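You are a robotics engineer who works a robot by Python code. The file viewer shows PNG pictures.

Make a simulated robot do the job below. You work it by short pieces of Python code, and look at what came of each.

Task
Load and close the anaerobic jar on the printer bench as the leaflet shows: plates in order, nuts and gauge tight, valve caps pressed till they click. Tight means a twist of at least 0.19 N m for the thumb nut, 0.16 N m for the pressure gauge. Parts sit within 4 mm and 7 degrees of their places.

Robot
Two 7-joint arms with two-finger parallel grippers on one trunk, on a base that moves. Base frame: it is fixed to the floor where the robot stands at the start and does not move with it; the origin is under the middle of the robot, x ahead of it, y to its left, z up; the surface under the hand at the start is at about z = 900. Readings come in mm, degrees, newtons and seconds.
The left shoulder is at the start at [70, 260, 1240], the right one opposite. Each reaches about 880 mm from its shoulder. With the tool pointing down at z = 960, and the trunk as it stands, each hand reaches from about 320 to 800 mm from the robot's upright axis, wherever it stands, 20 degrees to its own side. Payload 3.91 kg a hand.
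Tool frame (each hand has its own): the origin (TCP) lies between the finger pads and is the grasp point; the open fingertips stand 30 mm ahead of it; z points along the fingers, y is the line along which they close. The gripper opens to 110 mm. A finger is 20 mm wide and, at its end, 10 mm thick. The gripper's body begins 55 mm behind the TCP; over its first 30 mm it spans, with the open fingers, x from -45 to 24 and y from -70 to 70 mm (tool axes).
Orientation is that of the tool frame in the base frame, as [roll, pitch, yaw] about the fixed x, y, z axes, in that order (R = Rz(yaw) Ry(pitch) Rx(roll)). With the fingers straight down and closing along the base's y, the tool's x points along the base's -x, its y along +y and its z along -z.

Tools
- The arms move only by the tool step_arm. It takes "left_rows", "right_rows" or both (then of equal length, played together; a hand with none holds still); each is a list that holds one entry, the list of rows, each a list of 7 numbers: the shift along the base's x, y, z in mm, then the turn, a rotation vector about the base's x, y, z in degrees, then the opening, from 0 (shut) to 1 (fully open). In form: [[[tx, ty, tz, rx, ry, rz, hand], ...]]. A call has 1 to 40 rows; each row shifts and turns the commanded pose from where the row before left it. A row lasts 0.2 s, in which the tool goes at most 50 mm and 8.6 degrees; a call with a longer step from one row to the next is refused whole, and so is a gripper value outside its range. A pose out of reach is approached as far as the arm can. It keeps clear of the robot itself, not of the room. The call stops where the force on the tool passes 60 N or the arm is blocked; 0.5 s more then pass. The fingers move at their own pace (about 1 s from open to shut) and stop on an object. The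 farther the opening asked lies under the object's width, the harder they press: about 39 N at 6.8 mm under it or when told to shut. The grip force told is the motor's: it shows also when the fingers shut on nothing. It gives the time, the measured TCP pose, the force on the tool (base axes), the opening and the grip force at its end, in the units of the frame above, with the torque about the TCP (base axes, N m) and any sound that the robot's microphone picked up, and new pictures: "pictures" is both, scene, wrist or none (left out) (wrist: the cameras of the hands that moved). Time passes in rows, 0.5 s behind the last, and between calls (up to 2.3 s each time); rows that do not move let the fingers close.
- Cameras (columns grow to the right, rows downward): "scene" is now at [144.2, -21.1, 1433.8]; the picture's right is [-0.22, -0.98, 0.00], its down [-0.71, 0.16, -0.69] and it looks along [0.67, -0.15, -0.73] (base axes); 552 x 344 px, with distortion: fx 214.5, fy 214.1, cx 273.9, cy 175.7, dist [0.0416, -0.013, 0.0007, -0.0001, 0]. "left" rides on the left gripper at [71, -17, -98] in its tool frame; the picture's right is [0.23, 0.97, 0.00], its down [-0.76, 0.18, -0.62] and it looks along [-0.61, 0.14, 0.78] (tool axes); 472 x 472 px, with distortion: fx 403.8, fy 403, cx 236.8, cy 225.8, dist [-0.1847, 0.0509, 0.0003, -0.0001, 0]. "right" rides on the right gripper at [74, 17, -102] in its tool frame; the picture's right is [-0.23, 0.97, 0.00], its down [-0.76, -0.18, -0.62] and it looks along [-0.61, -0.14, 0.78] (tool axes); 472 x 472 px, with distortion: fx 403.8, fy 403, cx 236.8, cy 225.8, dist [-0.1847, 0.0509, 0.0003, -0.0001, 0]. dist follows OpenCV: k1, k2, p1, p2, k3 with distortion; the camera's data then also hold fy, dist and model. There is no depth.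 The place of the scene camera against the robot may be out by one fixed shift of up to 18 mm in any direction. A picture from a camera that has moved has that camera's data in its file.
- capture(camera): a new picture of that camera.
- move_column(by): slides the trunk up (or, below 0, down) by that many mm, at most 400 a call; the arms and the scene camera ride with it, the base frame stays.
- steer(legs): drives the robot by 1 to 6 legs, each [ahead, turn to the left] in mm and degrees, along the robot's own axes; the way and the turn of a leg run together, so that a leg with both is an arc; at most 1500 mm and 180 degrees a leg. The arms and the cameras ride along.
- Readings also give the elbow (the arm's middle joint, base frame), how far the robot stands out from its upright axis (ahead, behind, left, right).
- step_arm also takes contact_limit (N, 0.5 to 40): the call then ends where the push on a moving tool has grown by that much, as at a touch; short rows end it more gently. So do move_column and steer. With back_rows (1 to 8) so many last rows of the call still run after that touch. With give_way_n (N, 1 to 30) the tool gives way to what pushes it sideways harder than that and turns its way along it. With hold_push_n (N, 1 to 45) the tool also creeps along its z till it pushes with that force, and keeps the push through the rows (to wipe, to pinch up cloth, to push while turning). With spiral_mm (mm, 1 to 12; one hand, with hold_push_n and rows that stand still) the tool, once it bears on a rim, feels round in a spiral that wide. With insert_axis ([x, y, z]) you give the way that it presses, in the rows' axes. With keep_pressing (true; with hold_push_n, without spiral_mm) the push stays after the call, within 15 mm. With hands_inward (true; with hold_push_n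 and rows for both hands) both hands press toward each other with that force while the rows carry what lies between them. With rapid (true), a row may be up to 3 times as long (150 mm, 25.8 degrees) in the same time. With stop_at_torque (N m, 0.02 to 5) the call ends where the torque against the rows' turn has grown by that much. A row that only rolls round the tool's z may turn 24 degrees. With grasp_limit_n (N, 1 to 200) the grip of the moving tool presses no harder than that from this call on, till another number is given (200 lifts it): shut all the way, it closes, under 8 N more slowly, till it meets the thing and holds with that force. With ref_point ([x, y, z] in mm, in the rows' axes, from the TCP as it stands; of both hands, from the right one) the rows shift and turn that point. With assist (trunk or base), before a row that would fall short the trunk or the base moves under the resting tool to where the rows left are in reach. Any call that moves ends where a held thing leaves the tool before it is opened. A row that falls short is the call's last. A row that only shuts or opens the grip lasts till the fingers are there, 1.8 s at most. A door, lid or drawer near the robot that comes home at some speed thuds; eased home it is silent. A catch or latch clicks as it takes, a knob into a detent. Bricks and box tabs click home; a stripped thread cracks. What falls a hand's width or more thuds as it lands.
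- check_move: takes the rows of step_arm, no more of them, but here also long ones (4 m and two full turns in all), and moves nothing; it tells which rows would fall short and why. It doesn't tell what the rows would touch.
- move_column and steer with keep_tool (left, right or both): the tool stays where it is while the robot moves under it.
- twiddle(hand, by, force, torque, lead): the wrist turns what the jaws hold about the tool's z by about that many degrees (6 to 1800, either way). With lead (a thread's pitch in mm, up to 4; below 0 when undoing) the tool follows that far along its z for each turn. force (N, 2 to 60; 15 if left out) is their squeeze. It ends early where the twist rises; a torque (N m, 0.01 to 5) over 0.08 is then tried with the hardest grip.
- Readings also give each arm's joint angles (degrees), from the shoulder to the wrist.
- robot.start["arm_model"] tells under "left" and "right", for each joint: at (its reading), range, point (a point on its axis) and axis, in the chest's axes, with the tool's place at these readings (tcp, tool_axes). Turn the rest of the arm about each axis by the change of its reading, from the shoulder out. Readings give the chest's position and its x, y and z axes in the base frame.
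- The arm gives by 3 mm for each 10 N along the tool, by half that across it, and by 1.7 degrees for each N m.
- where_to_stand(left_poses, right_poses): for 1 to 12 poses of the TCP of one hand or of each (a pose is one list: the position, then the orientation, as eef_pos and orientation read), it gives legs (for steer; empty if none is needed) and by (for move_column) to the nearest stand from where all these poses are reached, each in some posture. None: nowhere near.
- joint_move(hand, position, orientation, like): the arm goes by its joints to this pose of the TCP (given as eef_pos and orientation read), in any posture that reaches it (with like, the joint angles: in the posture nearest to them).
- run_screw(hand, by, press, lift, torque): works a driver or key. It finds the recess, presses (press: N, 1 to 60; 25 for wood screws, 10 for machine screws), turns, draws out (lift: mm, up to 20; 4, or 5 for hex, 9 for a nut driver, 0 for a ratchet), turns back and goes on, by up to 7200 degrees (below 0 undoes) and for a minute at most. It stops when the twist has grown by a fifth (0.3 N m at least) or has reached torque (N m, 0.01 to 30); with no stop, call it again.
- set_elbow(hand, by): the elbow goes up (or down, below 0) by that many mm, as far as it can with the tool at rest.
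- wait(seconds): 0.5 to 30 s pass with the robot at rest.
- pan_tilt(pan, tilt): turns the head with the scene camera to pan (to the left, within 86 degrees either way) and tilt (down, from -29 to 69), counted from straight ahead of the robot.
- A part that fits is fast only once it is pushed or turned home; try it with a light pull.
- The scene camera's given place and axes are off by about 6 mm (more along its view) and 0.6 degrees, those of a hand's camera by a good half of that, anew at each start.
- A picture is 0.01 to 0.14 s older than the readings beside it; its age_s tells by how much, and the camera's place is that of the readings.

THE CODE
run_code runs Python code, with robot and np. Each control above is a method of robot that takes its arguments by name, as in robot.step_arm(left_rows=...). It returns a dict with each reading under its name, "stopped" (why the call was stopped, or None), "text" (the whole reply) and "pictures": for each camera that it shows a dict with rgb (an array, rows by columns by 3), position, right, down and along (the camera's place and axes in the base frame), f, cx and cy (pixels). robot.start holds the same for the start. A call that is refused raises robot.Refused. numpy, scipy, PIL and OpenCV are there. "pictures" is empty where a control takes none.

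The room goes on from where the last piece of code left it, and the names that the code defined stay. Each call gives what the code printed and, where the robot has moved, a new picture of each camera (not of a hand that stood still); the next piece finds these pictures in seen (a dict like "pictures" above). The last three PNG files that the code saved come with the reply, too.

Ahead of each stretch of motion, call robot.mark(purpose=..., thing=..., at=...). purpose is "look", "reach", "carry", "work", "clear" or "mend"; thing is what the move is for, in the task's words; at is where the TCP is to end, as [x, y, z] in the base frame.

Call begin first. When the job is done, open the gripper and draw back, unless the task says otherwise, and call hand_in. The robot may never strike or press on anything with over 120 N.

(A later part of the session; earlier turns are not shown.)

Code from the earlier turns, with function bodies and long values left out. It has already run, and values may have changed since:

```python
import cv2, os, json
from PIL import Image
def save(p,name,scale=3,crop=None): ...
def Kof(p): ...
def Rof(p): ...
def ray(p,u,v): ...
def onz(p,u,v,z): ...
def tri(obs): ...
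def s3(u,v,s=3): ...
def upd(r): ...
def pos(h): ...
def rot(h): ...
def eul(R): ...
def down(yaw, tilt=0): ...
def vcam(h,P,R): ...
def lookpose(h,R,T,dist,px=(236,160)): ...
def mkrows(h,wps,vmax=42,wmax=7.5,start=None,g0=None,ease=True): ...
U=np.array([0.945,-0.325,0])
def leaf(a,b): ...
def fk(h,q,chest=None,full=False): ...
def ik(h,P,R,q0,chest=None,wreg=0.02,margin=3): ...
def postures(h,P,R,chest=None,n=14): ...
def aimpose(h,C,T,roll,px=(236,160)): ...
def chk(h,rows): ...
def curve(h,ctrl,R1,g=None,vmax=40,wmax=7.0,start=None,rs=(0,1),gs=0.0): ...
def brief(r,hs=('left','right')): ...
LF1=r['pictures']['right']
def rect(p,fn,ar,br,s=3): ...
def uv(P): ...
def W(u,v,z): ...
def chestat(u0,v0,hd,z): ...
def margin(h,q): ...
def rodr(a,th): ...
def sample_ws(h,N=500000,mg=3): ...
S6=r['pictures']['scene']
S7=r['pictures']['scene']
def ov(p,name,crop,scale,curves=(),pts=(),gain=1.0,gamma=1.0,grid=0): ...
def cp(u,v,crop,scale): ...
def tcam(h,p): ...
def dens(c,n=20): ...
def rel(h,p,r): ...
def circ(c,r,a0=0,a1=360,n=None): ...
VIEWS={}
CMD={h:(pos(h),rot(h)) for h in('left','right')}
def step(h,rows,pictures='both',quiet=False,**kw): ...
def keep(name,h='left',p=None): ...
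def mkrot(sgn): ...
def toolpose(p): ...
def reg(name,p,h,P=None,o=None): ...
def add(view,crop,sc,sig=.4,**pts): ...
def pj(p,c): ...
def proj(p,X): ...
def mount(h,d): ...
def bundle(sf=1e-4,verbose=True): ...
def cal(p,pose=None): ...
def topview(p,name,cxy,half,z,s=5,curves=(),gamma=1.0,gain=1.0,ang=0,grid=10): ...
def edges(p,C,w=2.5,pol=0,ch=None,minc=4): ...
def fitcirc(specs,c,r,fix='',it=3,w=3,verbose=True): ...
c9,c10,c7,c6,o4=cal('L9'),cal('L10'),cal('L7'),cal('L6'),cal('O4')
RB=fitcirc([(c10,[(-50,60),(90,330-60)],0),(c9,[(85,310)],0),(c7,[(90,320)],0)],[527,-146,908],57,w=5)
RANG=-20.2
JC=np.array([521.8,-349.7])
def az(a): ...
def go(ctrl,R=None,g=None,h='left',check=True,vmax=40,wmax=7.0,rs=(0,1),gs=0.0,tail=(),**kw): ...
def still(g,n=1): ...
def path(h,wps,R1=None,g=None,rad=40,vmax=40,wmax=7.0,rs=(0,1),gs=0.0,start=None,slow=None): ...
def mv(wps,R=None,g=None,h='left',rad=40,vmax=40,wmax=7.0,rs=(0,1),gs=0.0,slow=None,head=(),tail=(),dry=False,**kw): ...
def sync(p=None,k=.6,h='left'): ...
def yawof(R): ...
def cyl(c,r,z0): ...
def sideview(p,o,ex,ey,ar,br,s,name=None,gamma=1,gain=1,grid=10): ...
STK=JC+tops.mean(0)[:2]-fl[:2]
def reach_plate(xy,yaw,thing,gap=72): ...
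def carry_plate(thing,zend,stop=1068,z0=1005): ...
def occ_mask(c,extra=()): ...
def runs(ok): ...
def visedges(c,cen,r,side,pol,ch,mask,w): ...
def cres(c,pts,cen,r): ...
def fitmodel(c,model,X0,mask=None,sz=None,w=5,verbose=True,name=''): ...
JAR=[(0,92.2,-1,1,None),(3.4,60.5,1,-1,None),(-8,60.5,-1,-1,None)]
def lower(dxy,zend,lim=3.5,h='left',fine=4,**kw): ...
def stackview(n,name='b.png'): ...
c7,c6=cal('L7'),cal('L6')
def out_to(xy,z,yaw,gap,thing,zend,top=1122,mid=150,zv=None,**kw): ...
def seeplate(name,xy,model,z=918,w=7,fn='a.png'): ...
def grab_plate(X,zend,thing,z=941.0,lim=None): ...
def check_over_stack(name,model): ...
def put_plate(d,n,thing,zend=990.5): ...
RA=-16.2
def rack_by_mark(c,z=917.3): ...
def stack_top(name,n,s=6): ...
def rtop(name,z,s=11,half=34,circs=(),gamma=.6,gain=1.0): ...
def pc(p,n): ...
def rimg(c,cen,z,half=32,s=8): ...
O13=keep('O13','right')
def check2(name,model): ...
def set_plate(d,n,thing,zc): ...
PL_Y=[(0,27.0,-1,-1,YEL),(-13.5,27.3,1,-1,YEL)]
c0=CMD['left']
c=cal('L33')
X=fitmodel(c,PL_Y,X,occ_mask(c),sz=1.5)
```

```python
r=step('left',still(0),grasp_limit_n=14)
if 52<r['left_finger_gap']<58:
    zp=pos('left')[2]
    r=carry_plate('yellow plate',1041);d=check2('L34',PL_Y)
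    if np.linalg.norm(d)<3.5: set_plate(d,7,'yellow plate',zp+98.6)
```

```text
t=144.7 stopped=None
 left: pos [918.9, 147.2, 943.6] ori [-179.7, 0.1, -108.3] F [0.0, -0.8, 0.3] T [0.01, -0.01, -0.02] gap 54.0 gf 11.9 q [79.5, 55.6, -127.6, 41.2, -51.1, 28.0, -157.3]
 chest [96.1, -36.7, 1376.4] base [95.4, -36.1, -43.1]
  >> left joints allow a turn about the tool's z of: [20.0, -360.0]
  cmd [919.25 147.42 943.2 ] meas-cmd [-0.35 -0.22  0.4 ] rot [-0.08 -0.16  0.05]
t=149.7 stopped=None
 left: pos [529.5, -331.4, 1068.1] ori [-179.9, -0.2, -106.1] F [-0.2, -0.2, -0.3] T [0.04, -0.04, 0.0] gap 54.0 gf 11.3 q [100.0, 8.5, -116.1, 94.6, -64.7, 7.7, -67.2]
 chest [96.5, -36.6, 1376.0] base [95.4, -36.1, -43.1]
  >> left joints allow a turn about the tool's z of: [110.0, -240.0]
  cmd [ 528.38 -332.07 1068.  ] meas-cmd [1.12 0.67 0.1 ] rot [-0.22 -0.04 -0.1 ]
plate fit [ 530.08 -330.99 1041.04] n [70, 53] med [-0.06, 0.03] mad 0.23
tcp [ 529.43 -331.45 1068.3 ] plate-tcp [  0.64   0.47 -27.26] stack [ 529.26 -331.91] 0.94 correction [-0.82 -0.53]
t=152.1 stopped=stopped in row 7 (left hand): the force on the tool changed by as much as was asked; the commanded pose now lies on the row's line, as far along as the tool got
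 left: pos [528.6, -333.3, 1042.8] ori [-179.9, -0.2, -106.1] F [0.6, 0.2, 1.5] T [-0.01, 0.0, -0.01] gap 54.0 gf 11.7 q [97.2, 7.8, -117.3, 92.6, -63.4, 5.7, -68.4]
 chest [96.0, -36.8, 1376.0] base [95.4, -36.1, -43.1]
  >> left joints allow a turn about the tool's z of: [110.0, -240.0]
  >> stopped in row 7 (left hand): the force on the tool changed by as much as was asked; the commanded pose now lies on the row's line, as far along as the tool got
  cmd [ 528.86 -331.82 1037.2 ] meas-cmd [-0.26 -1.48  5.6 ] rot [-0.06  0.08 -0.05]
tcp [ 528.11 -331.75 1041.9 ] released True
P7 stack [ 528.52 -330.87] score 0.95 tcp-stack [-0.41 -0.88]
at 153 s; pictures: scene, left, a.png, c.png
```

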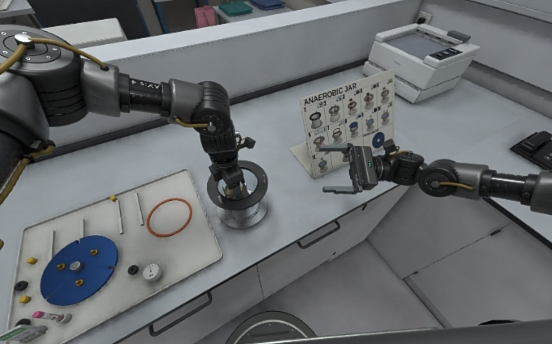

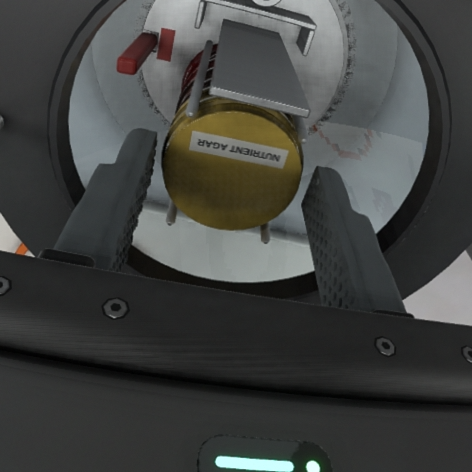

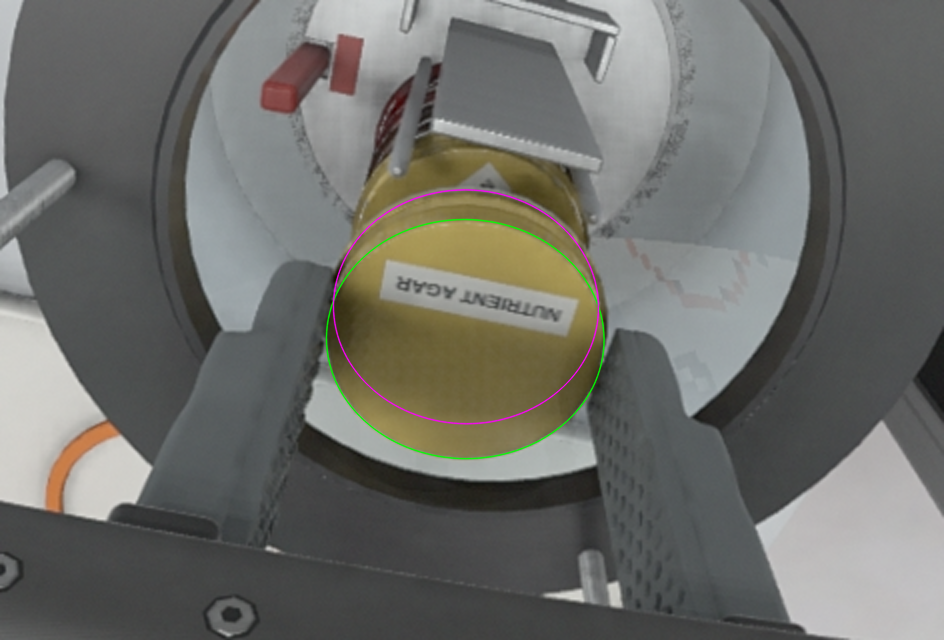

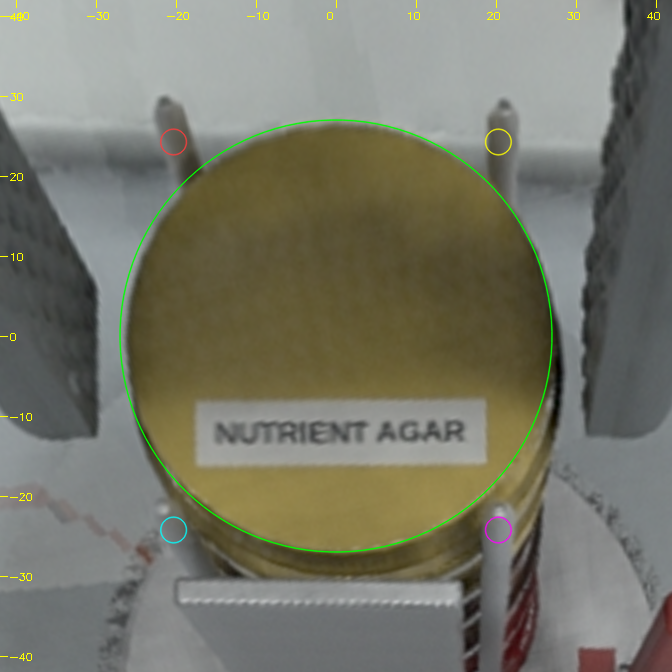

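```python
ims=[]
for n in('P7','L15','L19','L25'):
    c=cal(n);S,_=rack_by_mark(c,917.6) if n!='L15' else (np.array([529.2,-331.6]),0);Cn=np.array([*S,0])-18.2*az(RA+90)
    j=fitmodel(c,JAR,[*JC,1038.4],occ_mask(c,[circ([*S,1016],30),circ([*S,1045],30)] if n!='L15' else ()),verbose=False);dd=Cn-j;print(n,j,'rack-jar',dd@az(RA),dd@az(RA+90))
    ims.append(topview(c,None,Cn[:2],72,913.6,5.2,[circ([*Cn[:2],917.6],58.2),circ([*Cn[:2],913.6],60.3),circ([*Cn[:2],913.6],64.3)],ang=RA,gamma=.8))
Image.fromarray(np.vstack([np.hstack(ims[:2]),np.hstack(ims[2:])])).save('a.png')
```

```text
P7 [ 522.07 -347.69 1038.16] rack-jar 1.4950696731184696 -0.24410042789518305
L15 [ 522.8  -349.2  1038.33] rack-jar 1.2348747722066442 0.48574191311169396
L19 [ 520.25 -351.23 1039.21] rack-jar 1.0616651269510733 3.2596855472307973
L25 [ 523.12 -348.73 1038.6 ] rack-jar 1.8022898269833385 -0.5419965949783301
at 153 s; pictures: a.png
```

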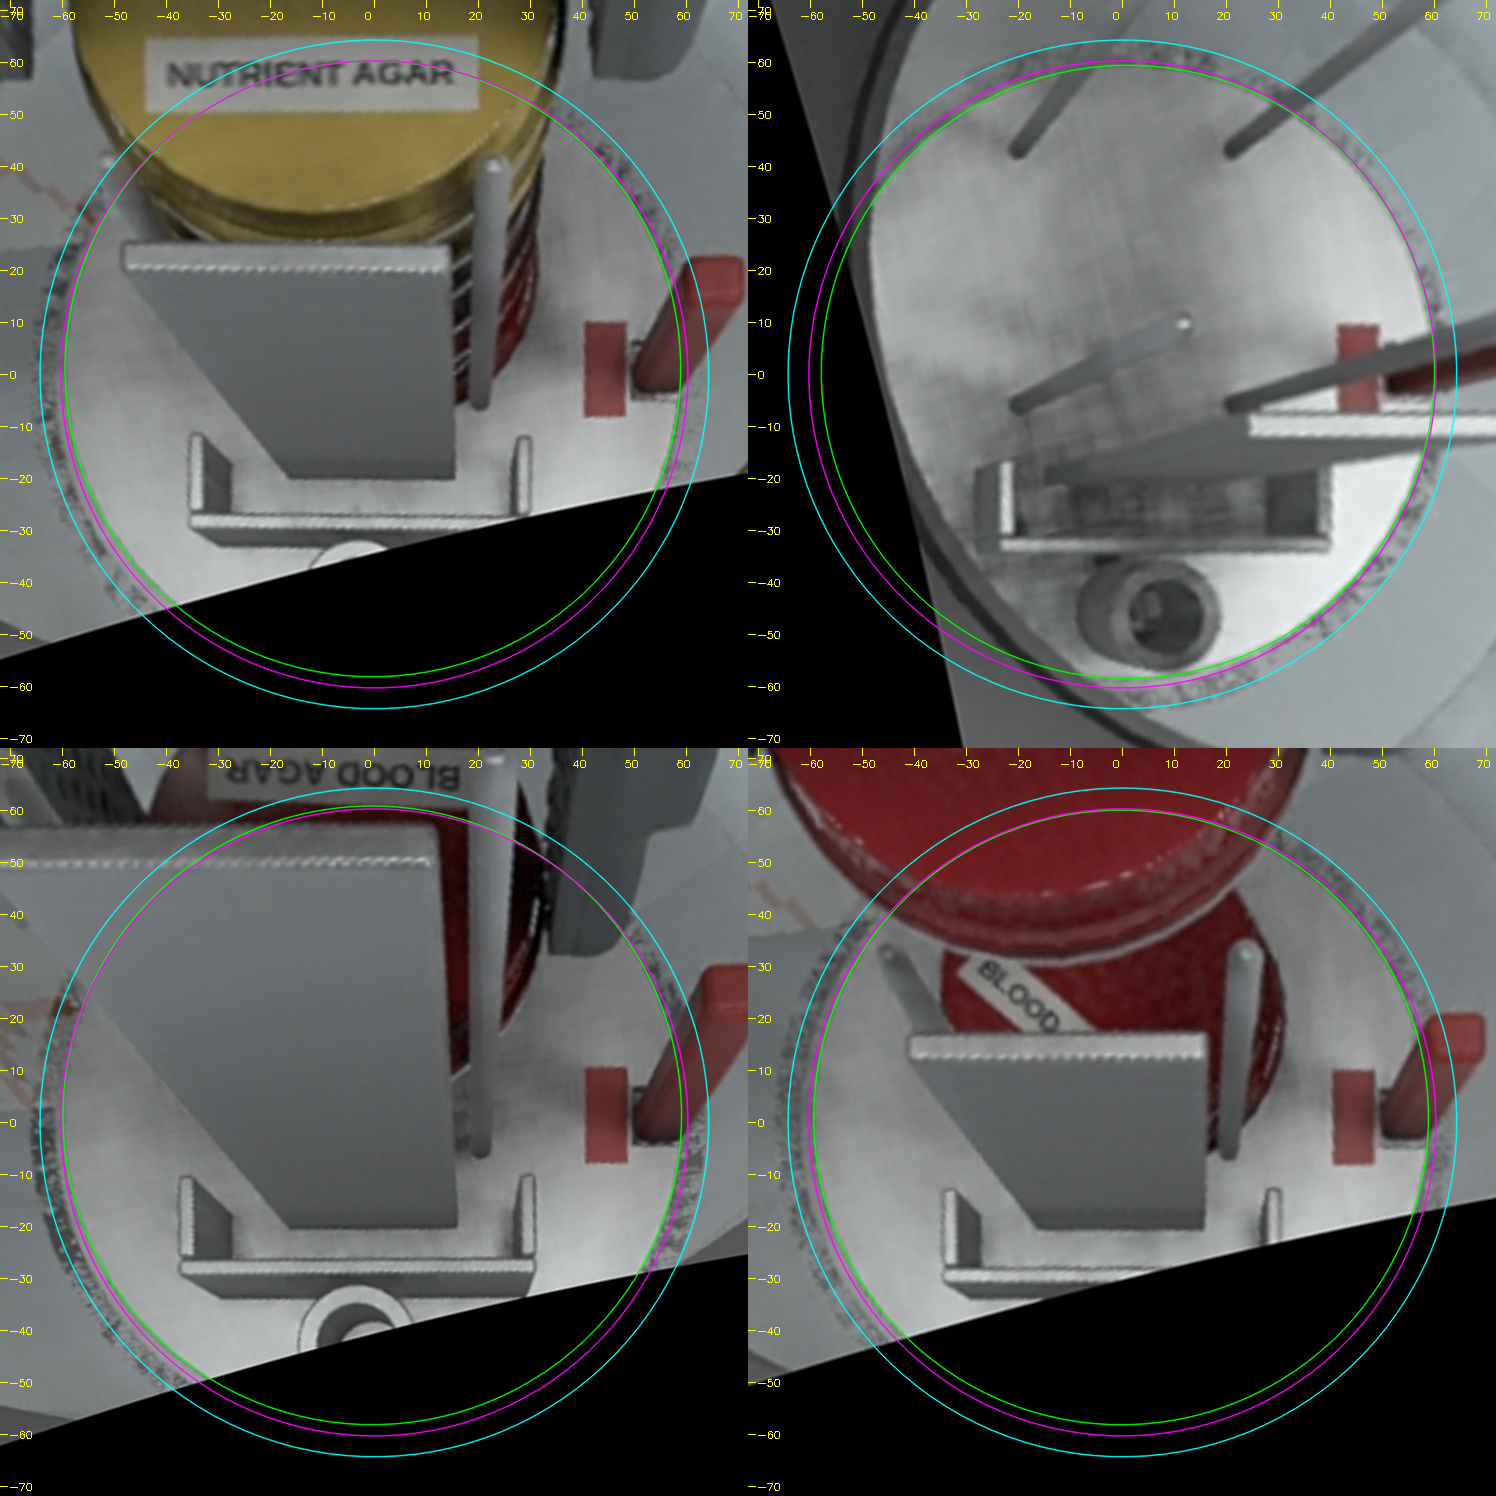

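```python
c=cal('P7');S,_=rack_by_mark(c,917.6);B=np.array([*S,1025])-39.5*az(RA+90)
robot.mark(purpose='mend',thing='plate rack',at=B.tolist())
r=mv([B],None,vmax=14,contact_limit=3)
if r['stopped'] is None:
    r=step('left',still(0),grasp_limit_n=35)
    p=keep('B1',p=r['pictures']['left']);c=cal('B1');S1_,sc=rack_by_mark(c,917.6);print(S1_,sc,c['tcp'][0])
    O14=keep('O14','right');save(p,'a.png',2.5)
```

```text
t=154.9 stopped=None
 left: pos [518.6, -368.9, 1024.5] ori [-179.9, -0.1, -106.1] F [-0.3, 0.8, 0.3] T [0.0, -0.01, -0.02] gap 61.0 gf 0.1 q [94.6, 1.7, -118.1, 82.7, -62.7, 7.8, -71.2]
 chest [95.5, -37.1, 1376.9] base [95.4, -36.1, -43.1]
  >> left joints allow a turn about the tool's z of: [110.0, -250.0]
  cmd [ 517.5 -368.8 1025. ] meas-cmd [ 1.1 -0.1 -0.5] rot [0.04 0.05 0.01]
t=156.3 stopped=None
 left: pos [518.5, -368.6, 1025.0] ori [180.0, -0.1, -106.1] F [-0.6, -0.2, 0.1] T [0.0, -0.04, 0.0] gap 31.5 gf 34.8 q [94.6, 1.7, -118.0, 82.7, -62.8, 7.9, -71.2]
 chest [95.6, -36.9, 1376.9] base [95.4, -36.1, -43.1]
  >> left joints allow a turn about the tool's z of: [110.0, -250.0]
  cmd [ 517.5 -368.8 1025. ] meas-cmd [1.  0.2 0. ] rot [0.07 0.14 0.01]
[ 528.22 -336.19] 0.20747407 [ 518.11 -368.89 1025.08]
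at 156 s; pictures: scene, left, a.png
```

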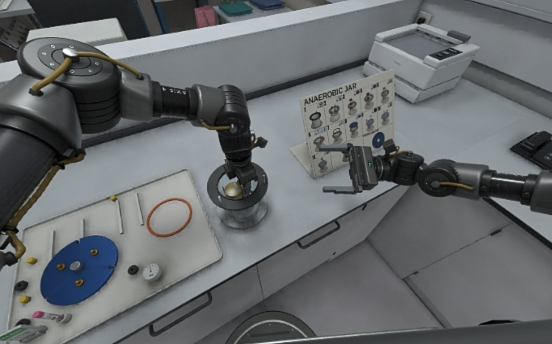

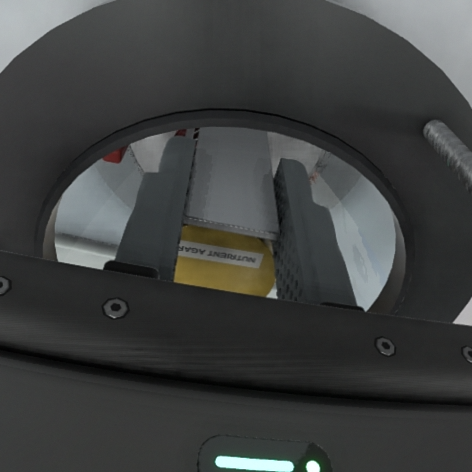

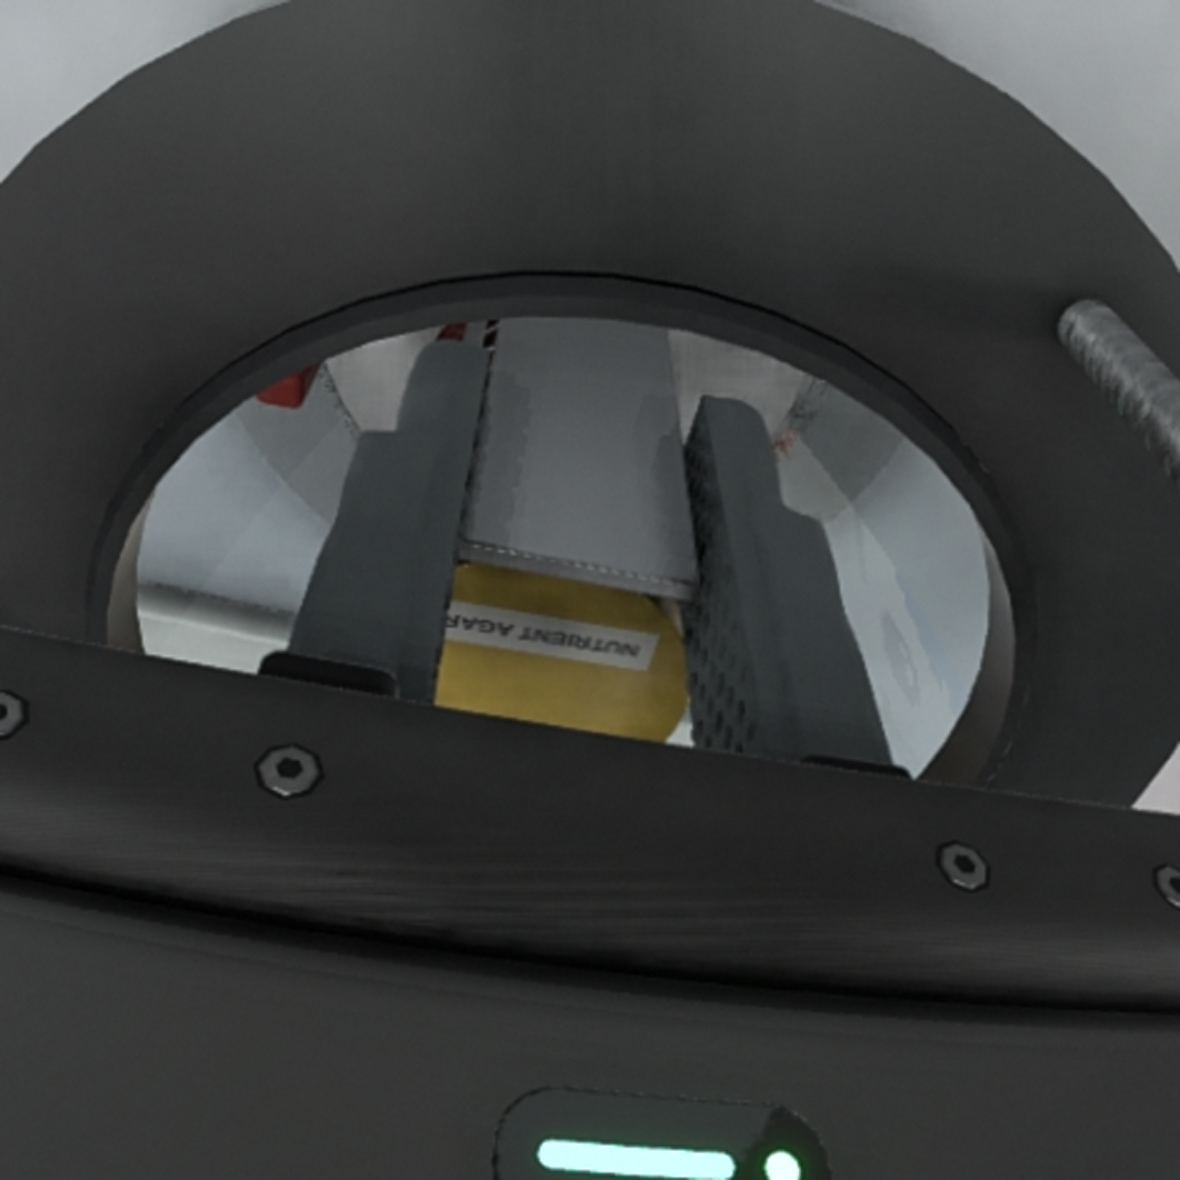

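```python
sh=-2.2*az(RA)+.7*az(RA+90)
r=step('left',[[sh[0],sh[1],.6,0,0,0,0]]+still(0))
p=keep('B2',p=r['pictures']['left']);O15=keep('O15','right')
def shift(a,b,box):
    x0,y0,x1,y1=box;A=g_(a)[y0:y1,x0:x1];B=g_(b)[y0:y1,x0:x1];M=np.eye(2,3,dtype=np.float32)
    cv2.findTransformECC(A,B,M,cv2.MOTION_TRANSLATION,(3,100,1e-6),None,1);return M[:,2]
g_=lambda p:cv2.cvtColor(np.asarray(p['rgb']),cv2.COLOR_RGB2GRAY).astype(np.float32)
for a,b,n in((O13,O14,'grip'),(O13,O15,'shift')):
    print(n,'cup',shift(a,b,(255,215,280,240)),'slot',shift(a,b,(230,215,256,245)),'jar',shift(a,b,(165,240,200,285)),shift(a,b,(300,100,350,180)))
o=cal('O15');X0=np.array([510,-393,940.]);print('px per mm',proj(o,X0+az(RA))-proj(o,X0),proj(o,X0+az(RA+90))-proj(o,X0))
for n in('B1','B2'):
    c=cal(n);j=fitmodel(c,JAR,[*JC,1038.4],occ_mask(c,[circ([*STK,1016],30)]),verbose=False);dd=c['tcp'][0]-j;print(n,j,dd@az(RA),dd@az(RA+90))
Image.fromarray(np.hstack([ov(O13,None,(170,150,320,280),5,gamma=.7),ov(O15,None,(170,150,320,280),5,gamma=.7)])).save('b.png')
```

```text
t=157.8 stopped=None
 left: pos [515.9, -367.9, 1025.4] ori [-179.9, -0.1, -106.2] F [0.1, 0.2, 0.3] T [-0.05, -0.02, -0.01] gap 31.5 gf 34.9 q [94.7, 2.0, -117.8, 83.7, -62.8, 7.4, -70.6]
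 chest [95.8, -37.2, 1376.9] base [95.4, -36.1, -43.1]
  >> left joints allow a turn about the tool's z of: [110.0, -250.0]
  cmd [ 515.58 -367.51 1025.6 ] meas-cmd [ 0.32 -0.39 -0.2 ] rot [ 0.04  0.05 -0.09]
grip cup [0.8  0.16] slot [0.52 0.46] jar [-0.09 -0.39] [-0.02 -0.04]
shift cup [-1.81  0.24] slot [-1.93  0.42] jar [ 0.23 -0.05] [-0.31 -0.26]
px per mm [[ 0.77 -0.29]] [[-0.54 -0.51]]
B1 [ 522.3  -348.51 1038.69] 1.664240054200559 -20.740345232745074
B2 [ 522.11 -348.8  1039.15] -0.9302328899085911 -19.77783677284174
at 158 s; pictures: scene, b.png
```

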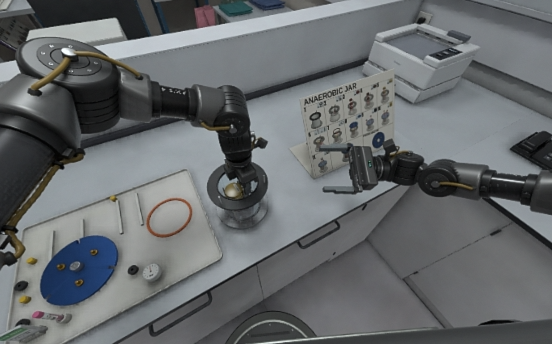

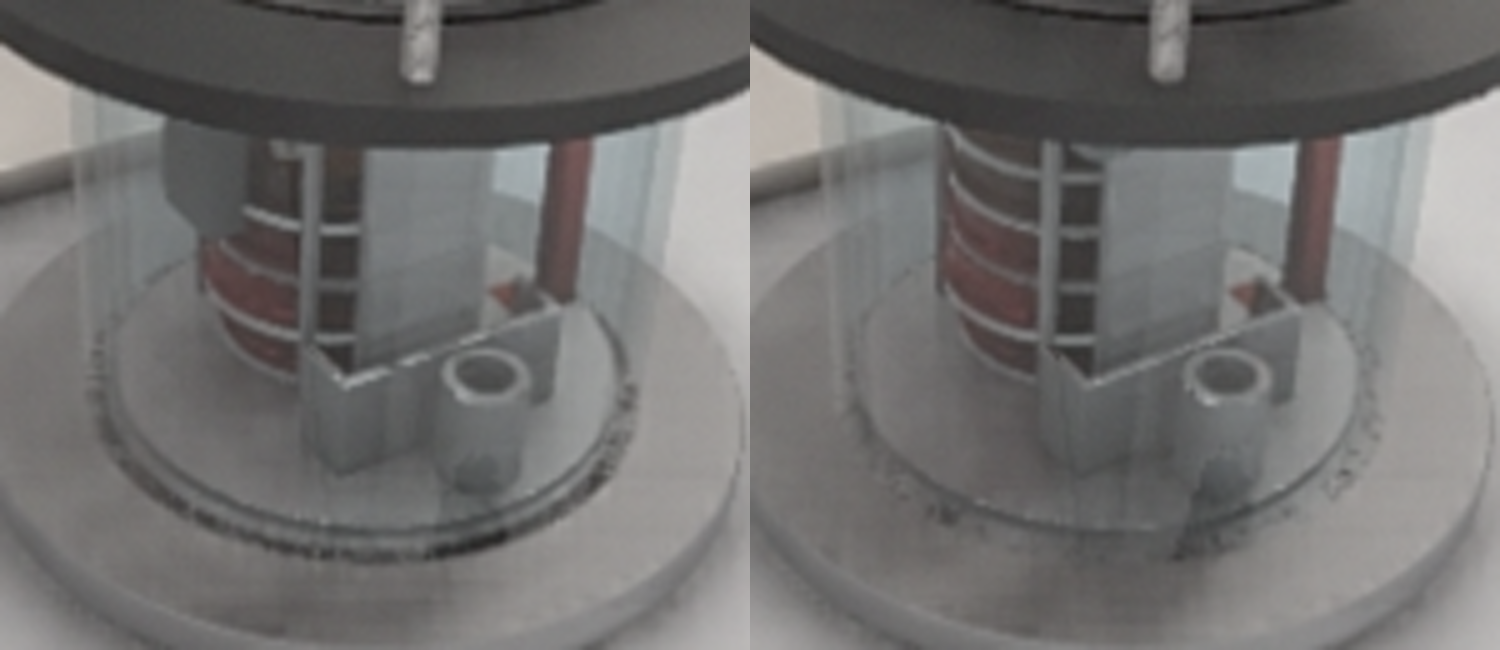

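```python
T1=tri([(c9,*s3(1279,886)),(c6,*cp(1146,657,(60,50),4)),(o4,*cp(66,288,(60,0),5))]);print(T1)
a=ov(c9,None,(385,225,472,325),8,grid=10);b=ov(o4,None,(50,45,110,145),8,grid=10)
Image.fromarray(np.hstack([a,b])).save('a.png')
a=ov(S6,None,(130,180,200,230),10,grid=10);b=ov(S7,None,(0,294,90,344),10,grid=10)
Image.fromarray(np.hstack([a,b])).save('b.png')
Image.fromarray(rect(LF1,leaf,(0,90),(90,185),12)).save('c.png')
```

```text
(array([605.68, 168.28, 997.79]), [2.11, 1.23, 1.03])
at 158 s; pictures: a.png, b.png, c.png
```

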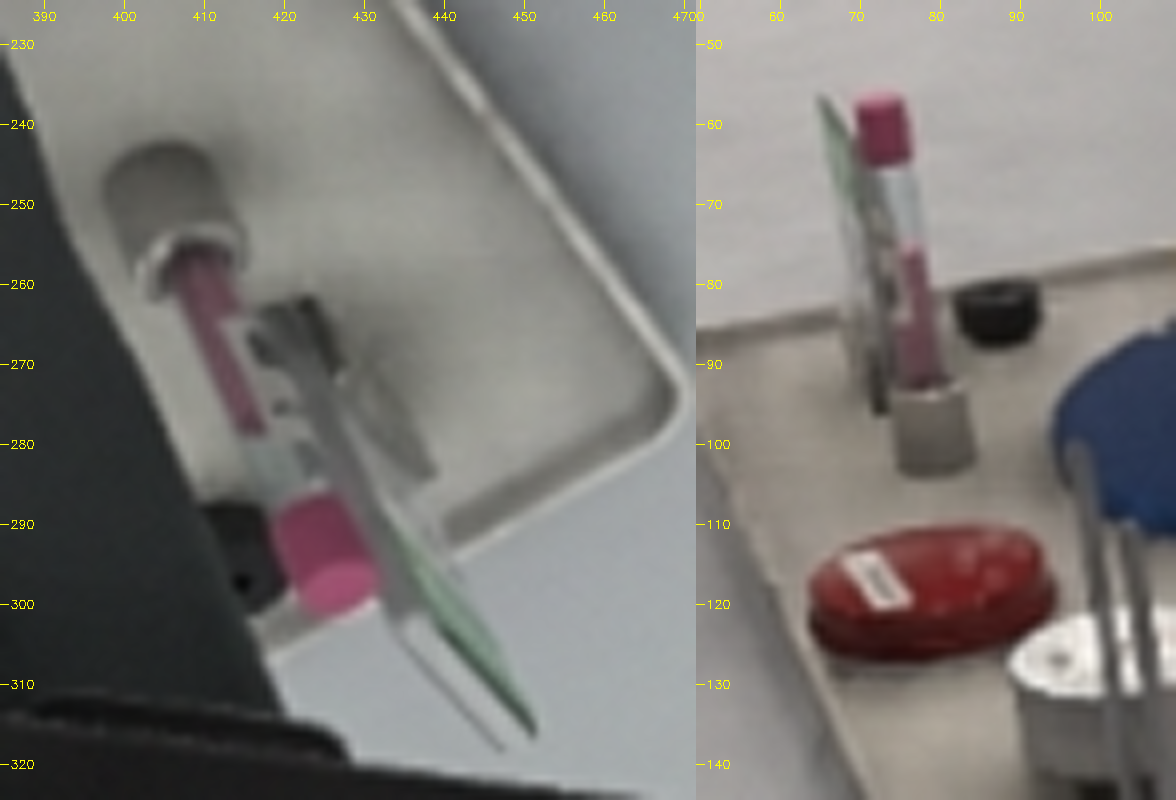

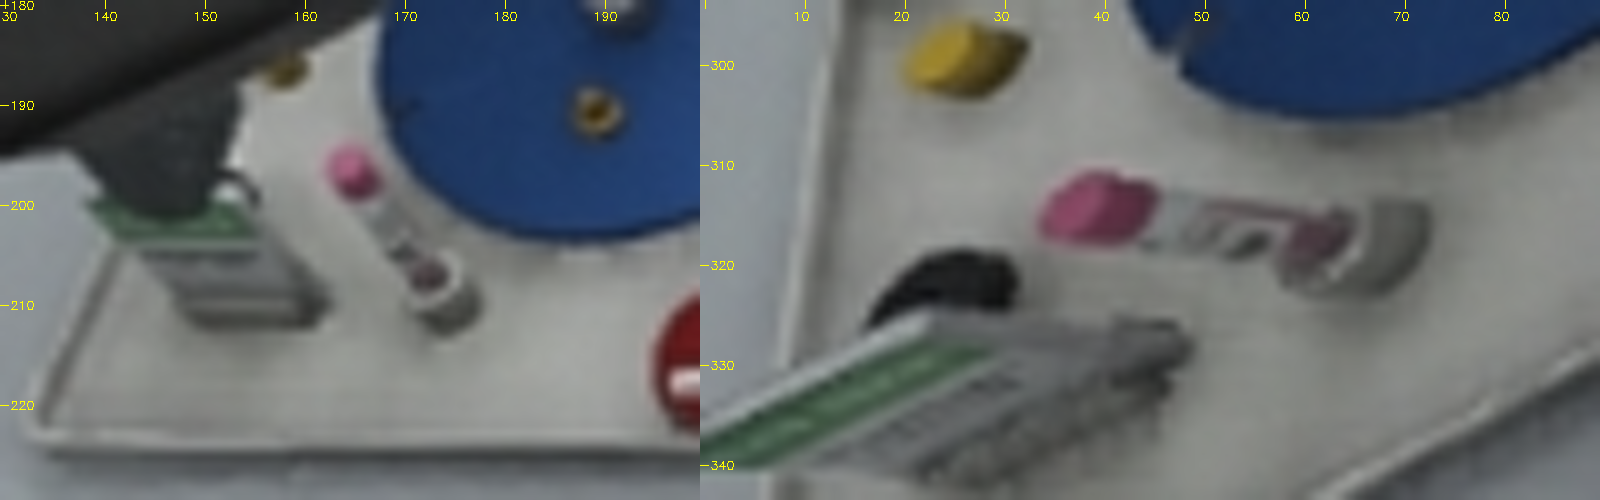

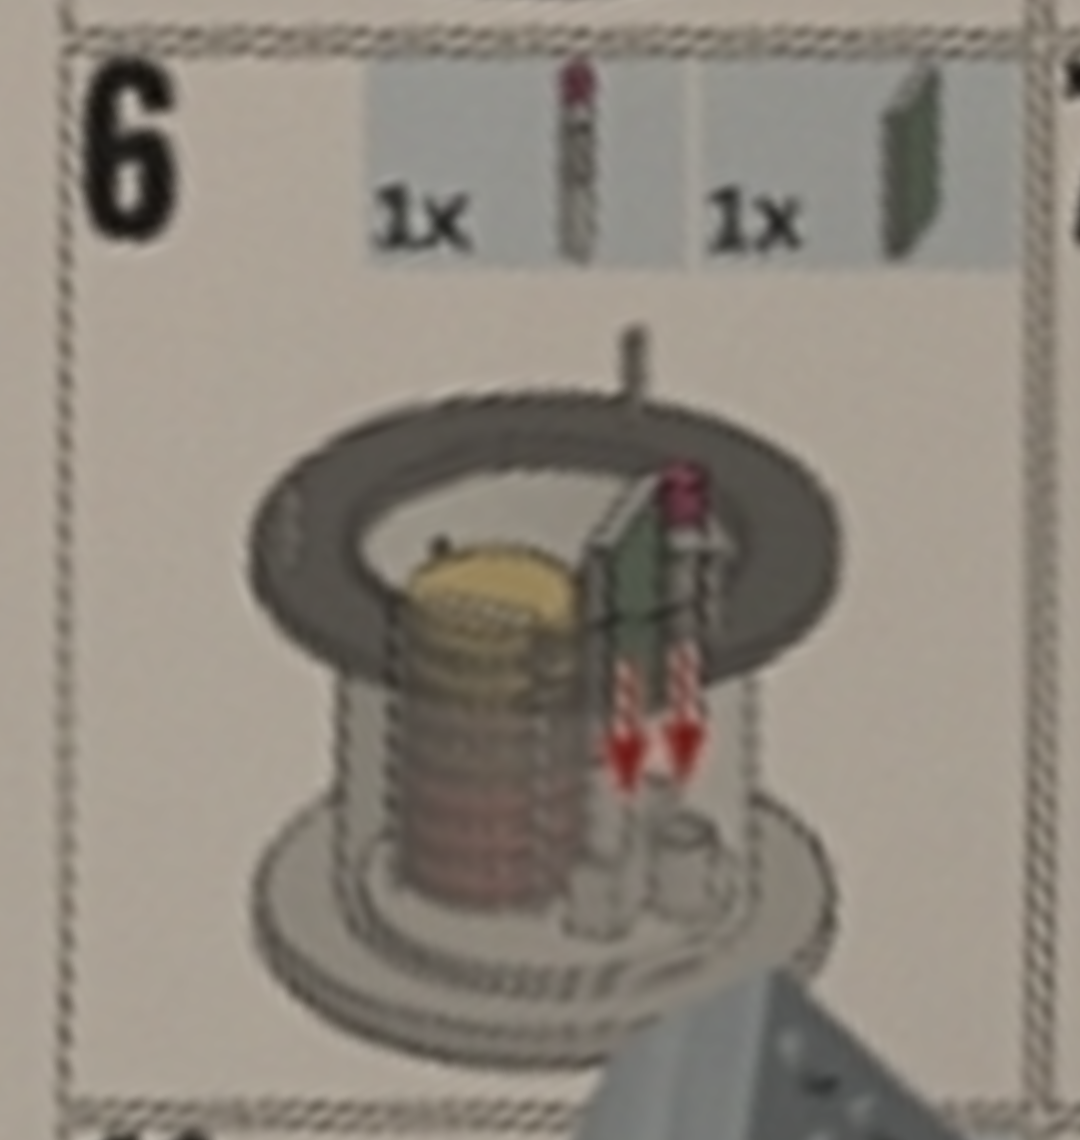

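```python
robot.mark(purpose='clear',thing='plate rack',at=[516,-368,1115])
r=step('left',still(42/110),quiet=True,pictures=None)
p0=CMD['left'][0];r=mv([[p0[0],p0[1],1112]],None,vmax=35,slow=(20,0,15))
p=keep('B3',p=r['pictures']['left']);c=cal('B3');sync(p,.5)
S,sc=rack_by_mark(c,917.6);j=fitmodel(c,JAR,[*JC,1038.4],occ_mask(c));dd=np.array([*S,0])-18.2*az(RA+90)-j;print(sc,'rack-jar',dd@az(RA),dd@az(RA+90))
Image.fromarray(stack_top('B3',98.3/13.5,8)).save('c.png')
# cup and slot in the rack's frame, from the pictures on the tray
cup=fitcirc([(c10,[(0,359)],1),(cal('L11'),[(0,359)],1)],[*(RB[:2]+45.5*az(RANG)[:2]),933],6.7,w=4)
dd=cup[:3]-RB[:3];print('cup',dd@az(RANG),dd@az(RANG+90),dd[2],cup[3])
ims=[topview(cc,None,RB[:2]+33*az(RANG)[:2],34,cup[2],10,[circ(cup[:3],cup[3])],ang=RANG,gamma=.7,grid=5) for cc in(c10,cal('L11'))]
Image.fromarray(np.hstack(ims)).save('a.png')
```

```text
t=160.7 stopped=None
 left: pos [515.5, -366.7, 1111.7] ori [-179.9, -0.2, -106.2] F [0.5, -0.1, 0.4] T [-0.01, 0.02, 0.0] gap 41.6 gf 0.1 q [103.3, 3.7, -112.7, 88.3, -68.4, 13.8, -68.4]
 chest [95.5, -36.9, 1376.9] base [95.4, -36.1, -43.1]
  >> left joints allow a turn about the tool's z of: [120.0, -240.0]
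  cmd [ 515.58 -367.51 1112.  ] meas-cmd [-0.08  0.81 -0.3 ] rot [-0.06  0.07 -0.09]
 fit [ 522.51 -348.52 1038.56] n [95, 49, 78] med [0.18, -0.17, -0.27] mad 0.23
0.930707 rack-jar -0.35132960374522576 0.02921404619290949
B3 stack [ 527.31 -330.72] score 0.93 tcp-stack [-11.62 -36.59]
circle [ 570.26 -156.81  921.44    6.93] n 240 med 0.08
cup 45.356913529606864 4.15783424276614 13.131177192630958 6.93138008346413
at 161 s; pictures: scene, left, c.png, a.png
```

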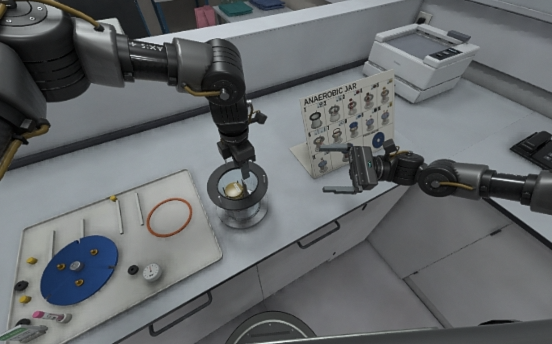

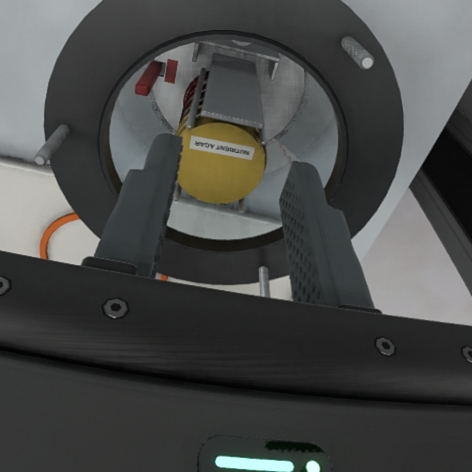

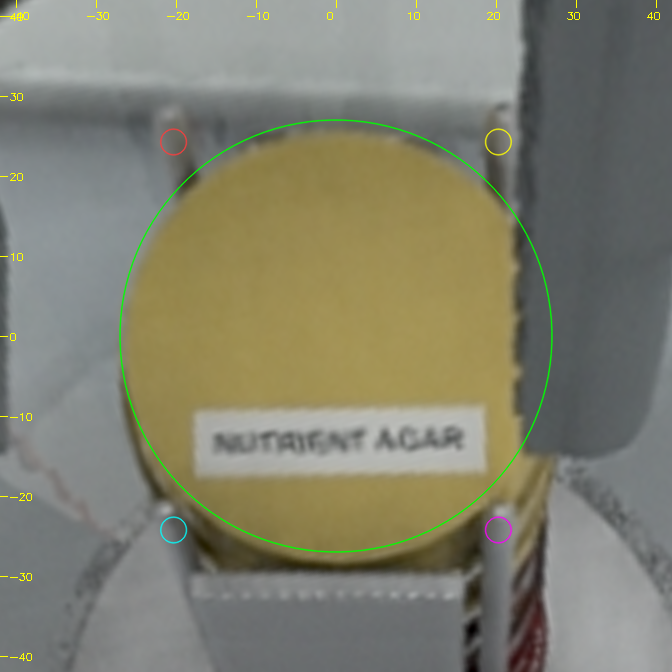

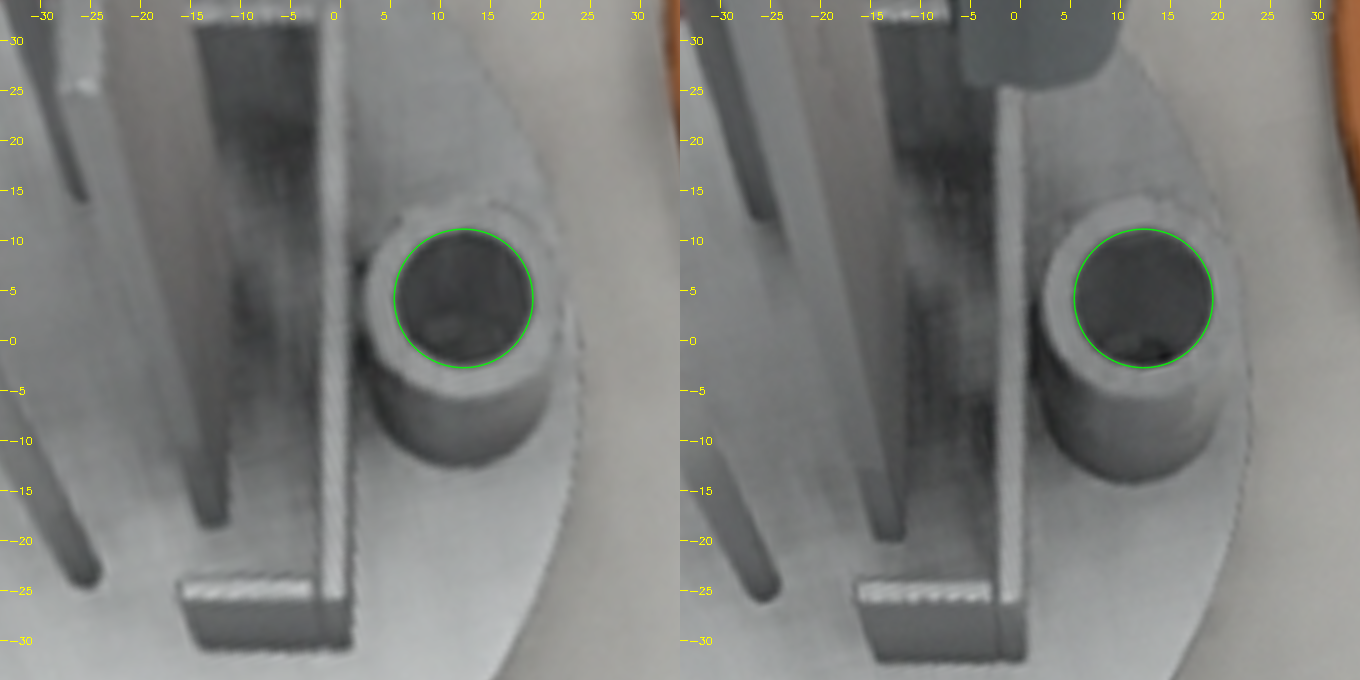

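```python
JAR=[(0,91.4,-1,1,None),(3.4,60.0,1,-1,None),(-8,60.0,-1,-1,None)];JC=np.array([521.9,-349.3])
for n in('L13','L15','B3','B1','L25'):
    c=cal(n);fitmodel(c,JAR[:1] if n=='L13' else JAR,[*JC,1040],occ_mask(c,[circ(c['tcp'][0]-[0,0,30],30)] if n=='L25' else ()),name=n)
G=np.array([605.5,168.5,1042])+4.5*az(71)
p0=CMD['left'][0]
robot.mark(purpose='reach',thing='indicator tube',at=[G[0],G[1],1012])
rows=mv([[p0[0]+12,p0[1]+60,1122],[600,-100,1122],[G[0]+5,G[1]-40,1062],G],down(71.3),g=28/110,rad=[40,100,30],dry=True,slow=(0,20,14))
if 'every' in chk('left',rows):
    r=step('left',rows);p=keep('T1',p=r['pictures']['left']);save(p,'a.png',3)
```

```text
L13 fit [ 521.9  -349.9  1040.58] n [94] med [-0.01] mad 0.09
L15 fit [ 522.08 -349.3  1039.88] n [96, 31, 91] med [0.19, -0.18, -0.29] mad 0.24
B3 fit [ 522.4  -349.36 1040.12] n [95, 49, 78] med [0.18, -0.18, -0.27] mad 0.23
B1 fit [ 522.21 -349.37 1039.49] n [14, 47, 39] med [0.75, -0.08, -0.19] mad 0.31
L25 fit [ 523.1  -349.29 1039.74] n [31, 0, 104] med [0.52, None, -0.11] mad 0.15
17 every row is in reach
t=164.6 stopped=None
 left: pos [606.7, 172.6, 1043.2] ori [-179.8, 0.0, -108.9] F [1.3, 0.7, -0.9] T [-0.03, 0.02, 0.02] gap 27.6 gf 0.0 q [96.6, 98.2, -113.7, 136.4, -78.5, -13.1, -118.6]
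 chest [94.8, -37.5, 1376.0] base [95.4, -36.1, -43.1]
  >> left joints allow a turn about the tool's z of: [50.0, -290.0]
  cmd [ 606.97  172.75 1042.  ] meas-cmd [-0.27 -0.15  1.2 ] rot [-0.06 -0.19 -0.2 ]
at 165 s; pictures: scene, left, a.png
```

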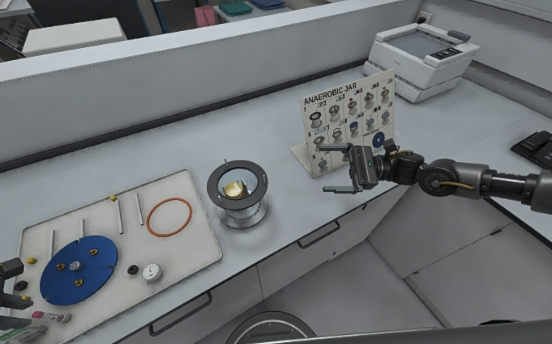

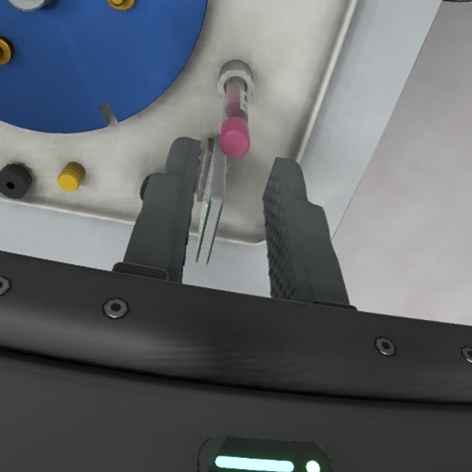

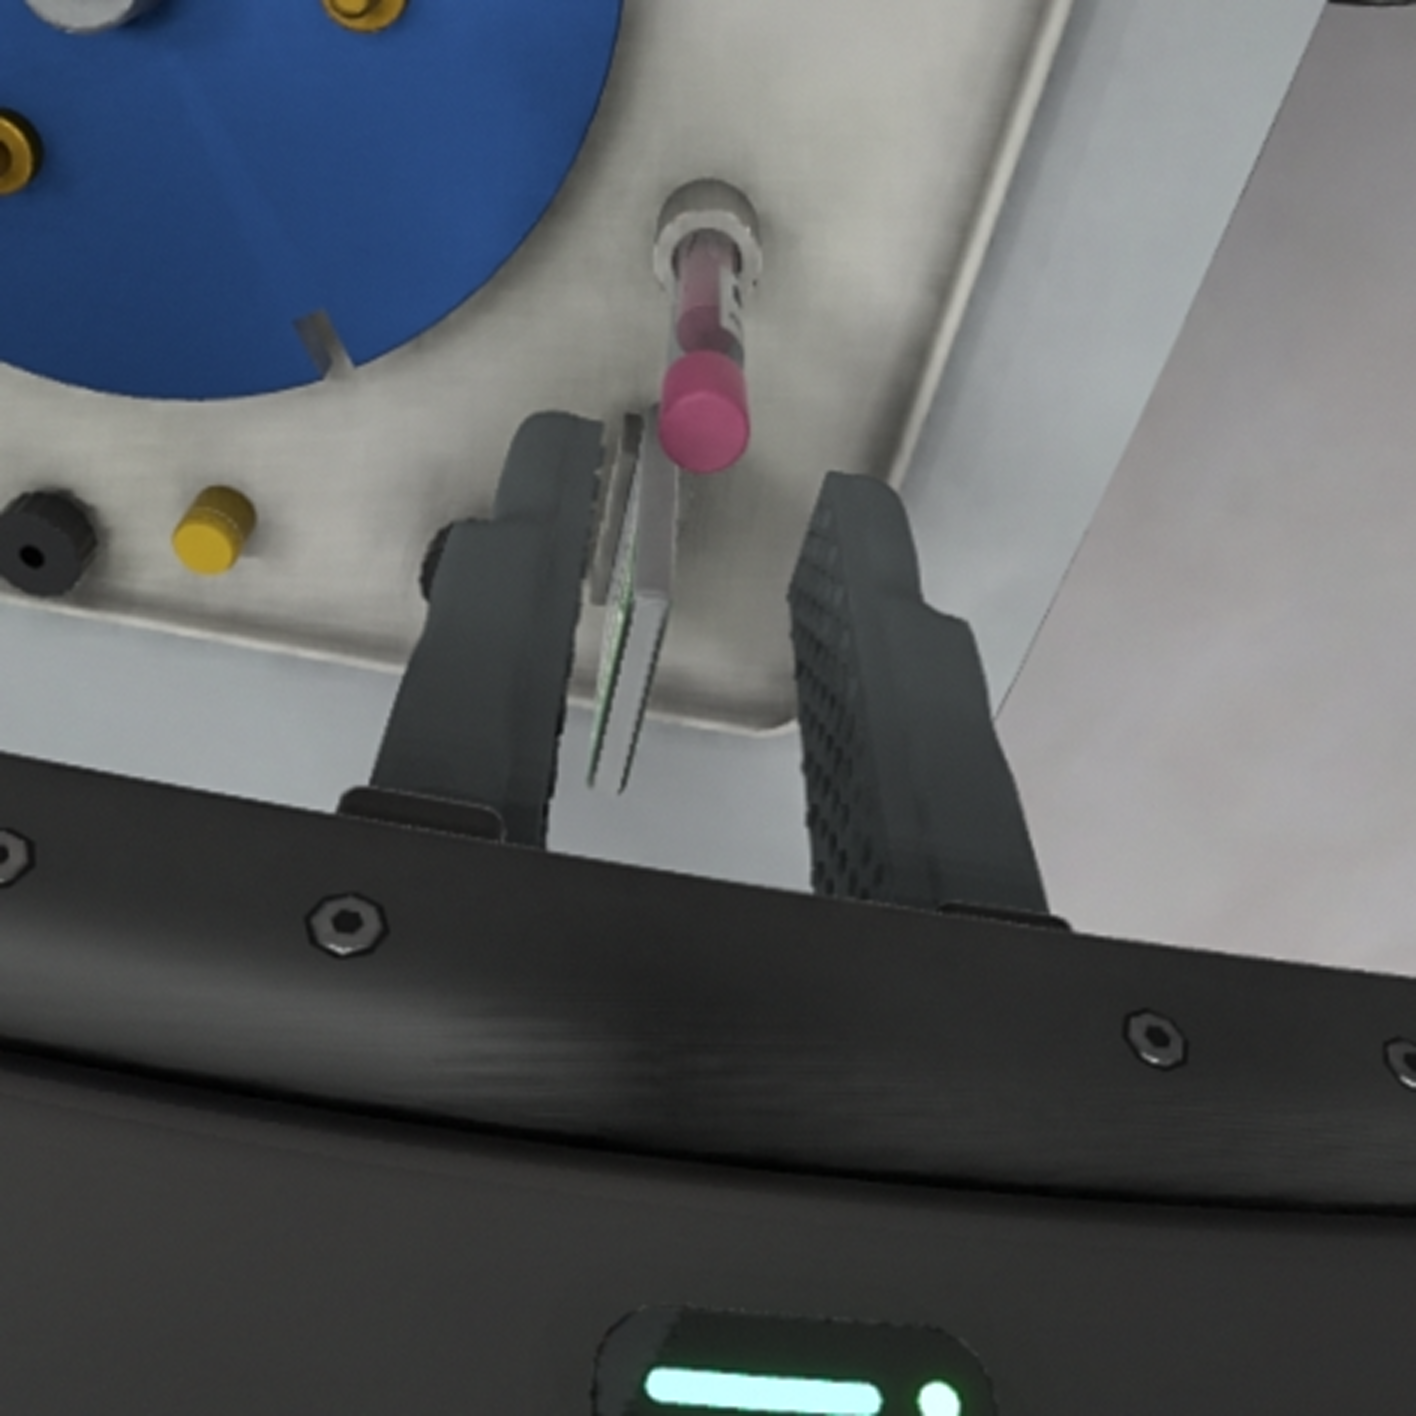

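```python
c=cal('T1');sync(VIEWS['T1'],.6)
TT,e=tri([(c,*s3(704,429)),(c9,*s3(1279,886)),(c6,*cp(1146,657,(60,50),4)),(o4,*cp(66,288,(60,0),5))]);print('tube top',TT,e,onz(c,*s3(704,429),TT[2]))
print('holder',tri([(c,*s3(708,264)),(c9,408.3,258),(o4,79,92.5)]))
sa=tri([(c,*s3(651,596)),(c9,436,301)]);sb=tri([(c,*s3(607,790)),(c9,449.3,317.5)]);print(sa,sb,np.linalg.norm(sa[0]-sb[0]))
for z in(990,995,998): A,B=onz(c,*s3(651,596),z),onz(c,*s3(607,790),z);print(z,A,B,np.linalg.norm(A-B),np.degrees(np.arctan2(*(B-A)[1::-1])))
X=onz(c,*s3(704,429),TT[2])
cur=[circ(X,6),circ(X-[0,0,15],6),circ([X[0],X[1],927],6.5),circ([X[0],X[1],927],9.5),circ([X[0],X[1],905],9.5)]
Image.fromarray(np.hstack([ov(c,None,(190,50,270,170),8,cur,gamma=.8),ov(c,None,(180,150,260,270),8,gamma=.8,grid=10)])).save('a.png')
```

```text
tube top [606.1  168.51 997.5 ] [0.59, 2.16, 1.05, 1.21] [606.65 168.28 997.5 ]
holder (array([606.8 , 169.  , 925.73]), [0.39, 0.34, 0.35])
(array([619.5 , 209.19, 978.84]), [0.78, 0.78]) (array([633.41, 250.22, 983.03]), [0.47, 0.47]) 43.52498354428539
990 [618.56 200.93 990.  ] [632.14 243.13 990.  ] 44.33544969571687 72.16121543864739
995 [617.92 197.54 995.  ] [631.08 238.42 995.  ] 42.95157854744885 72.16121543864725
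998 [617.54 195.5  998.  ] [630.44 235.6  998.  ] 42.121255858487984 72.16121543864733
at 165 s; pictures: a.png
```

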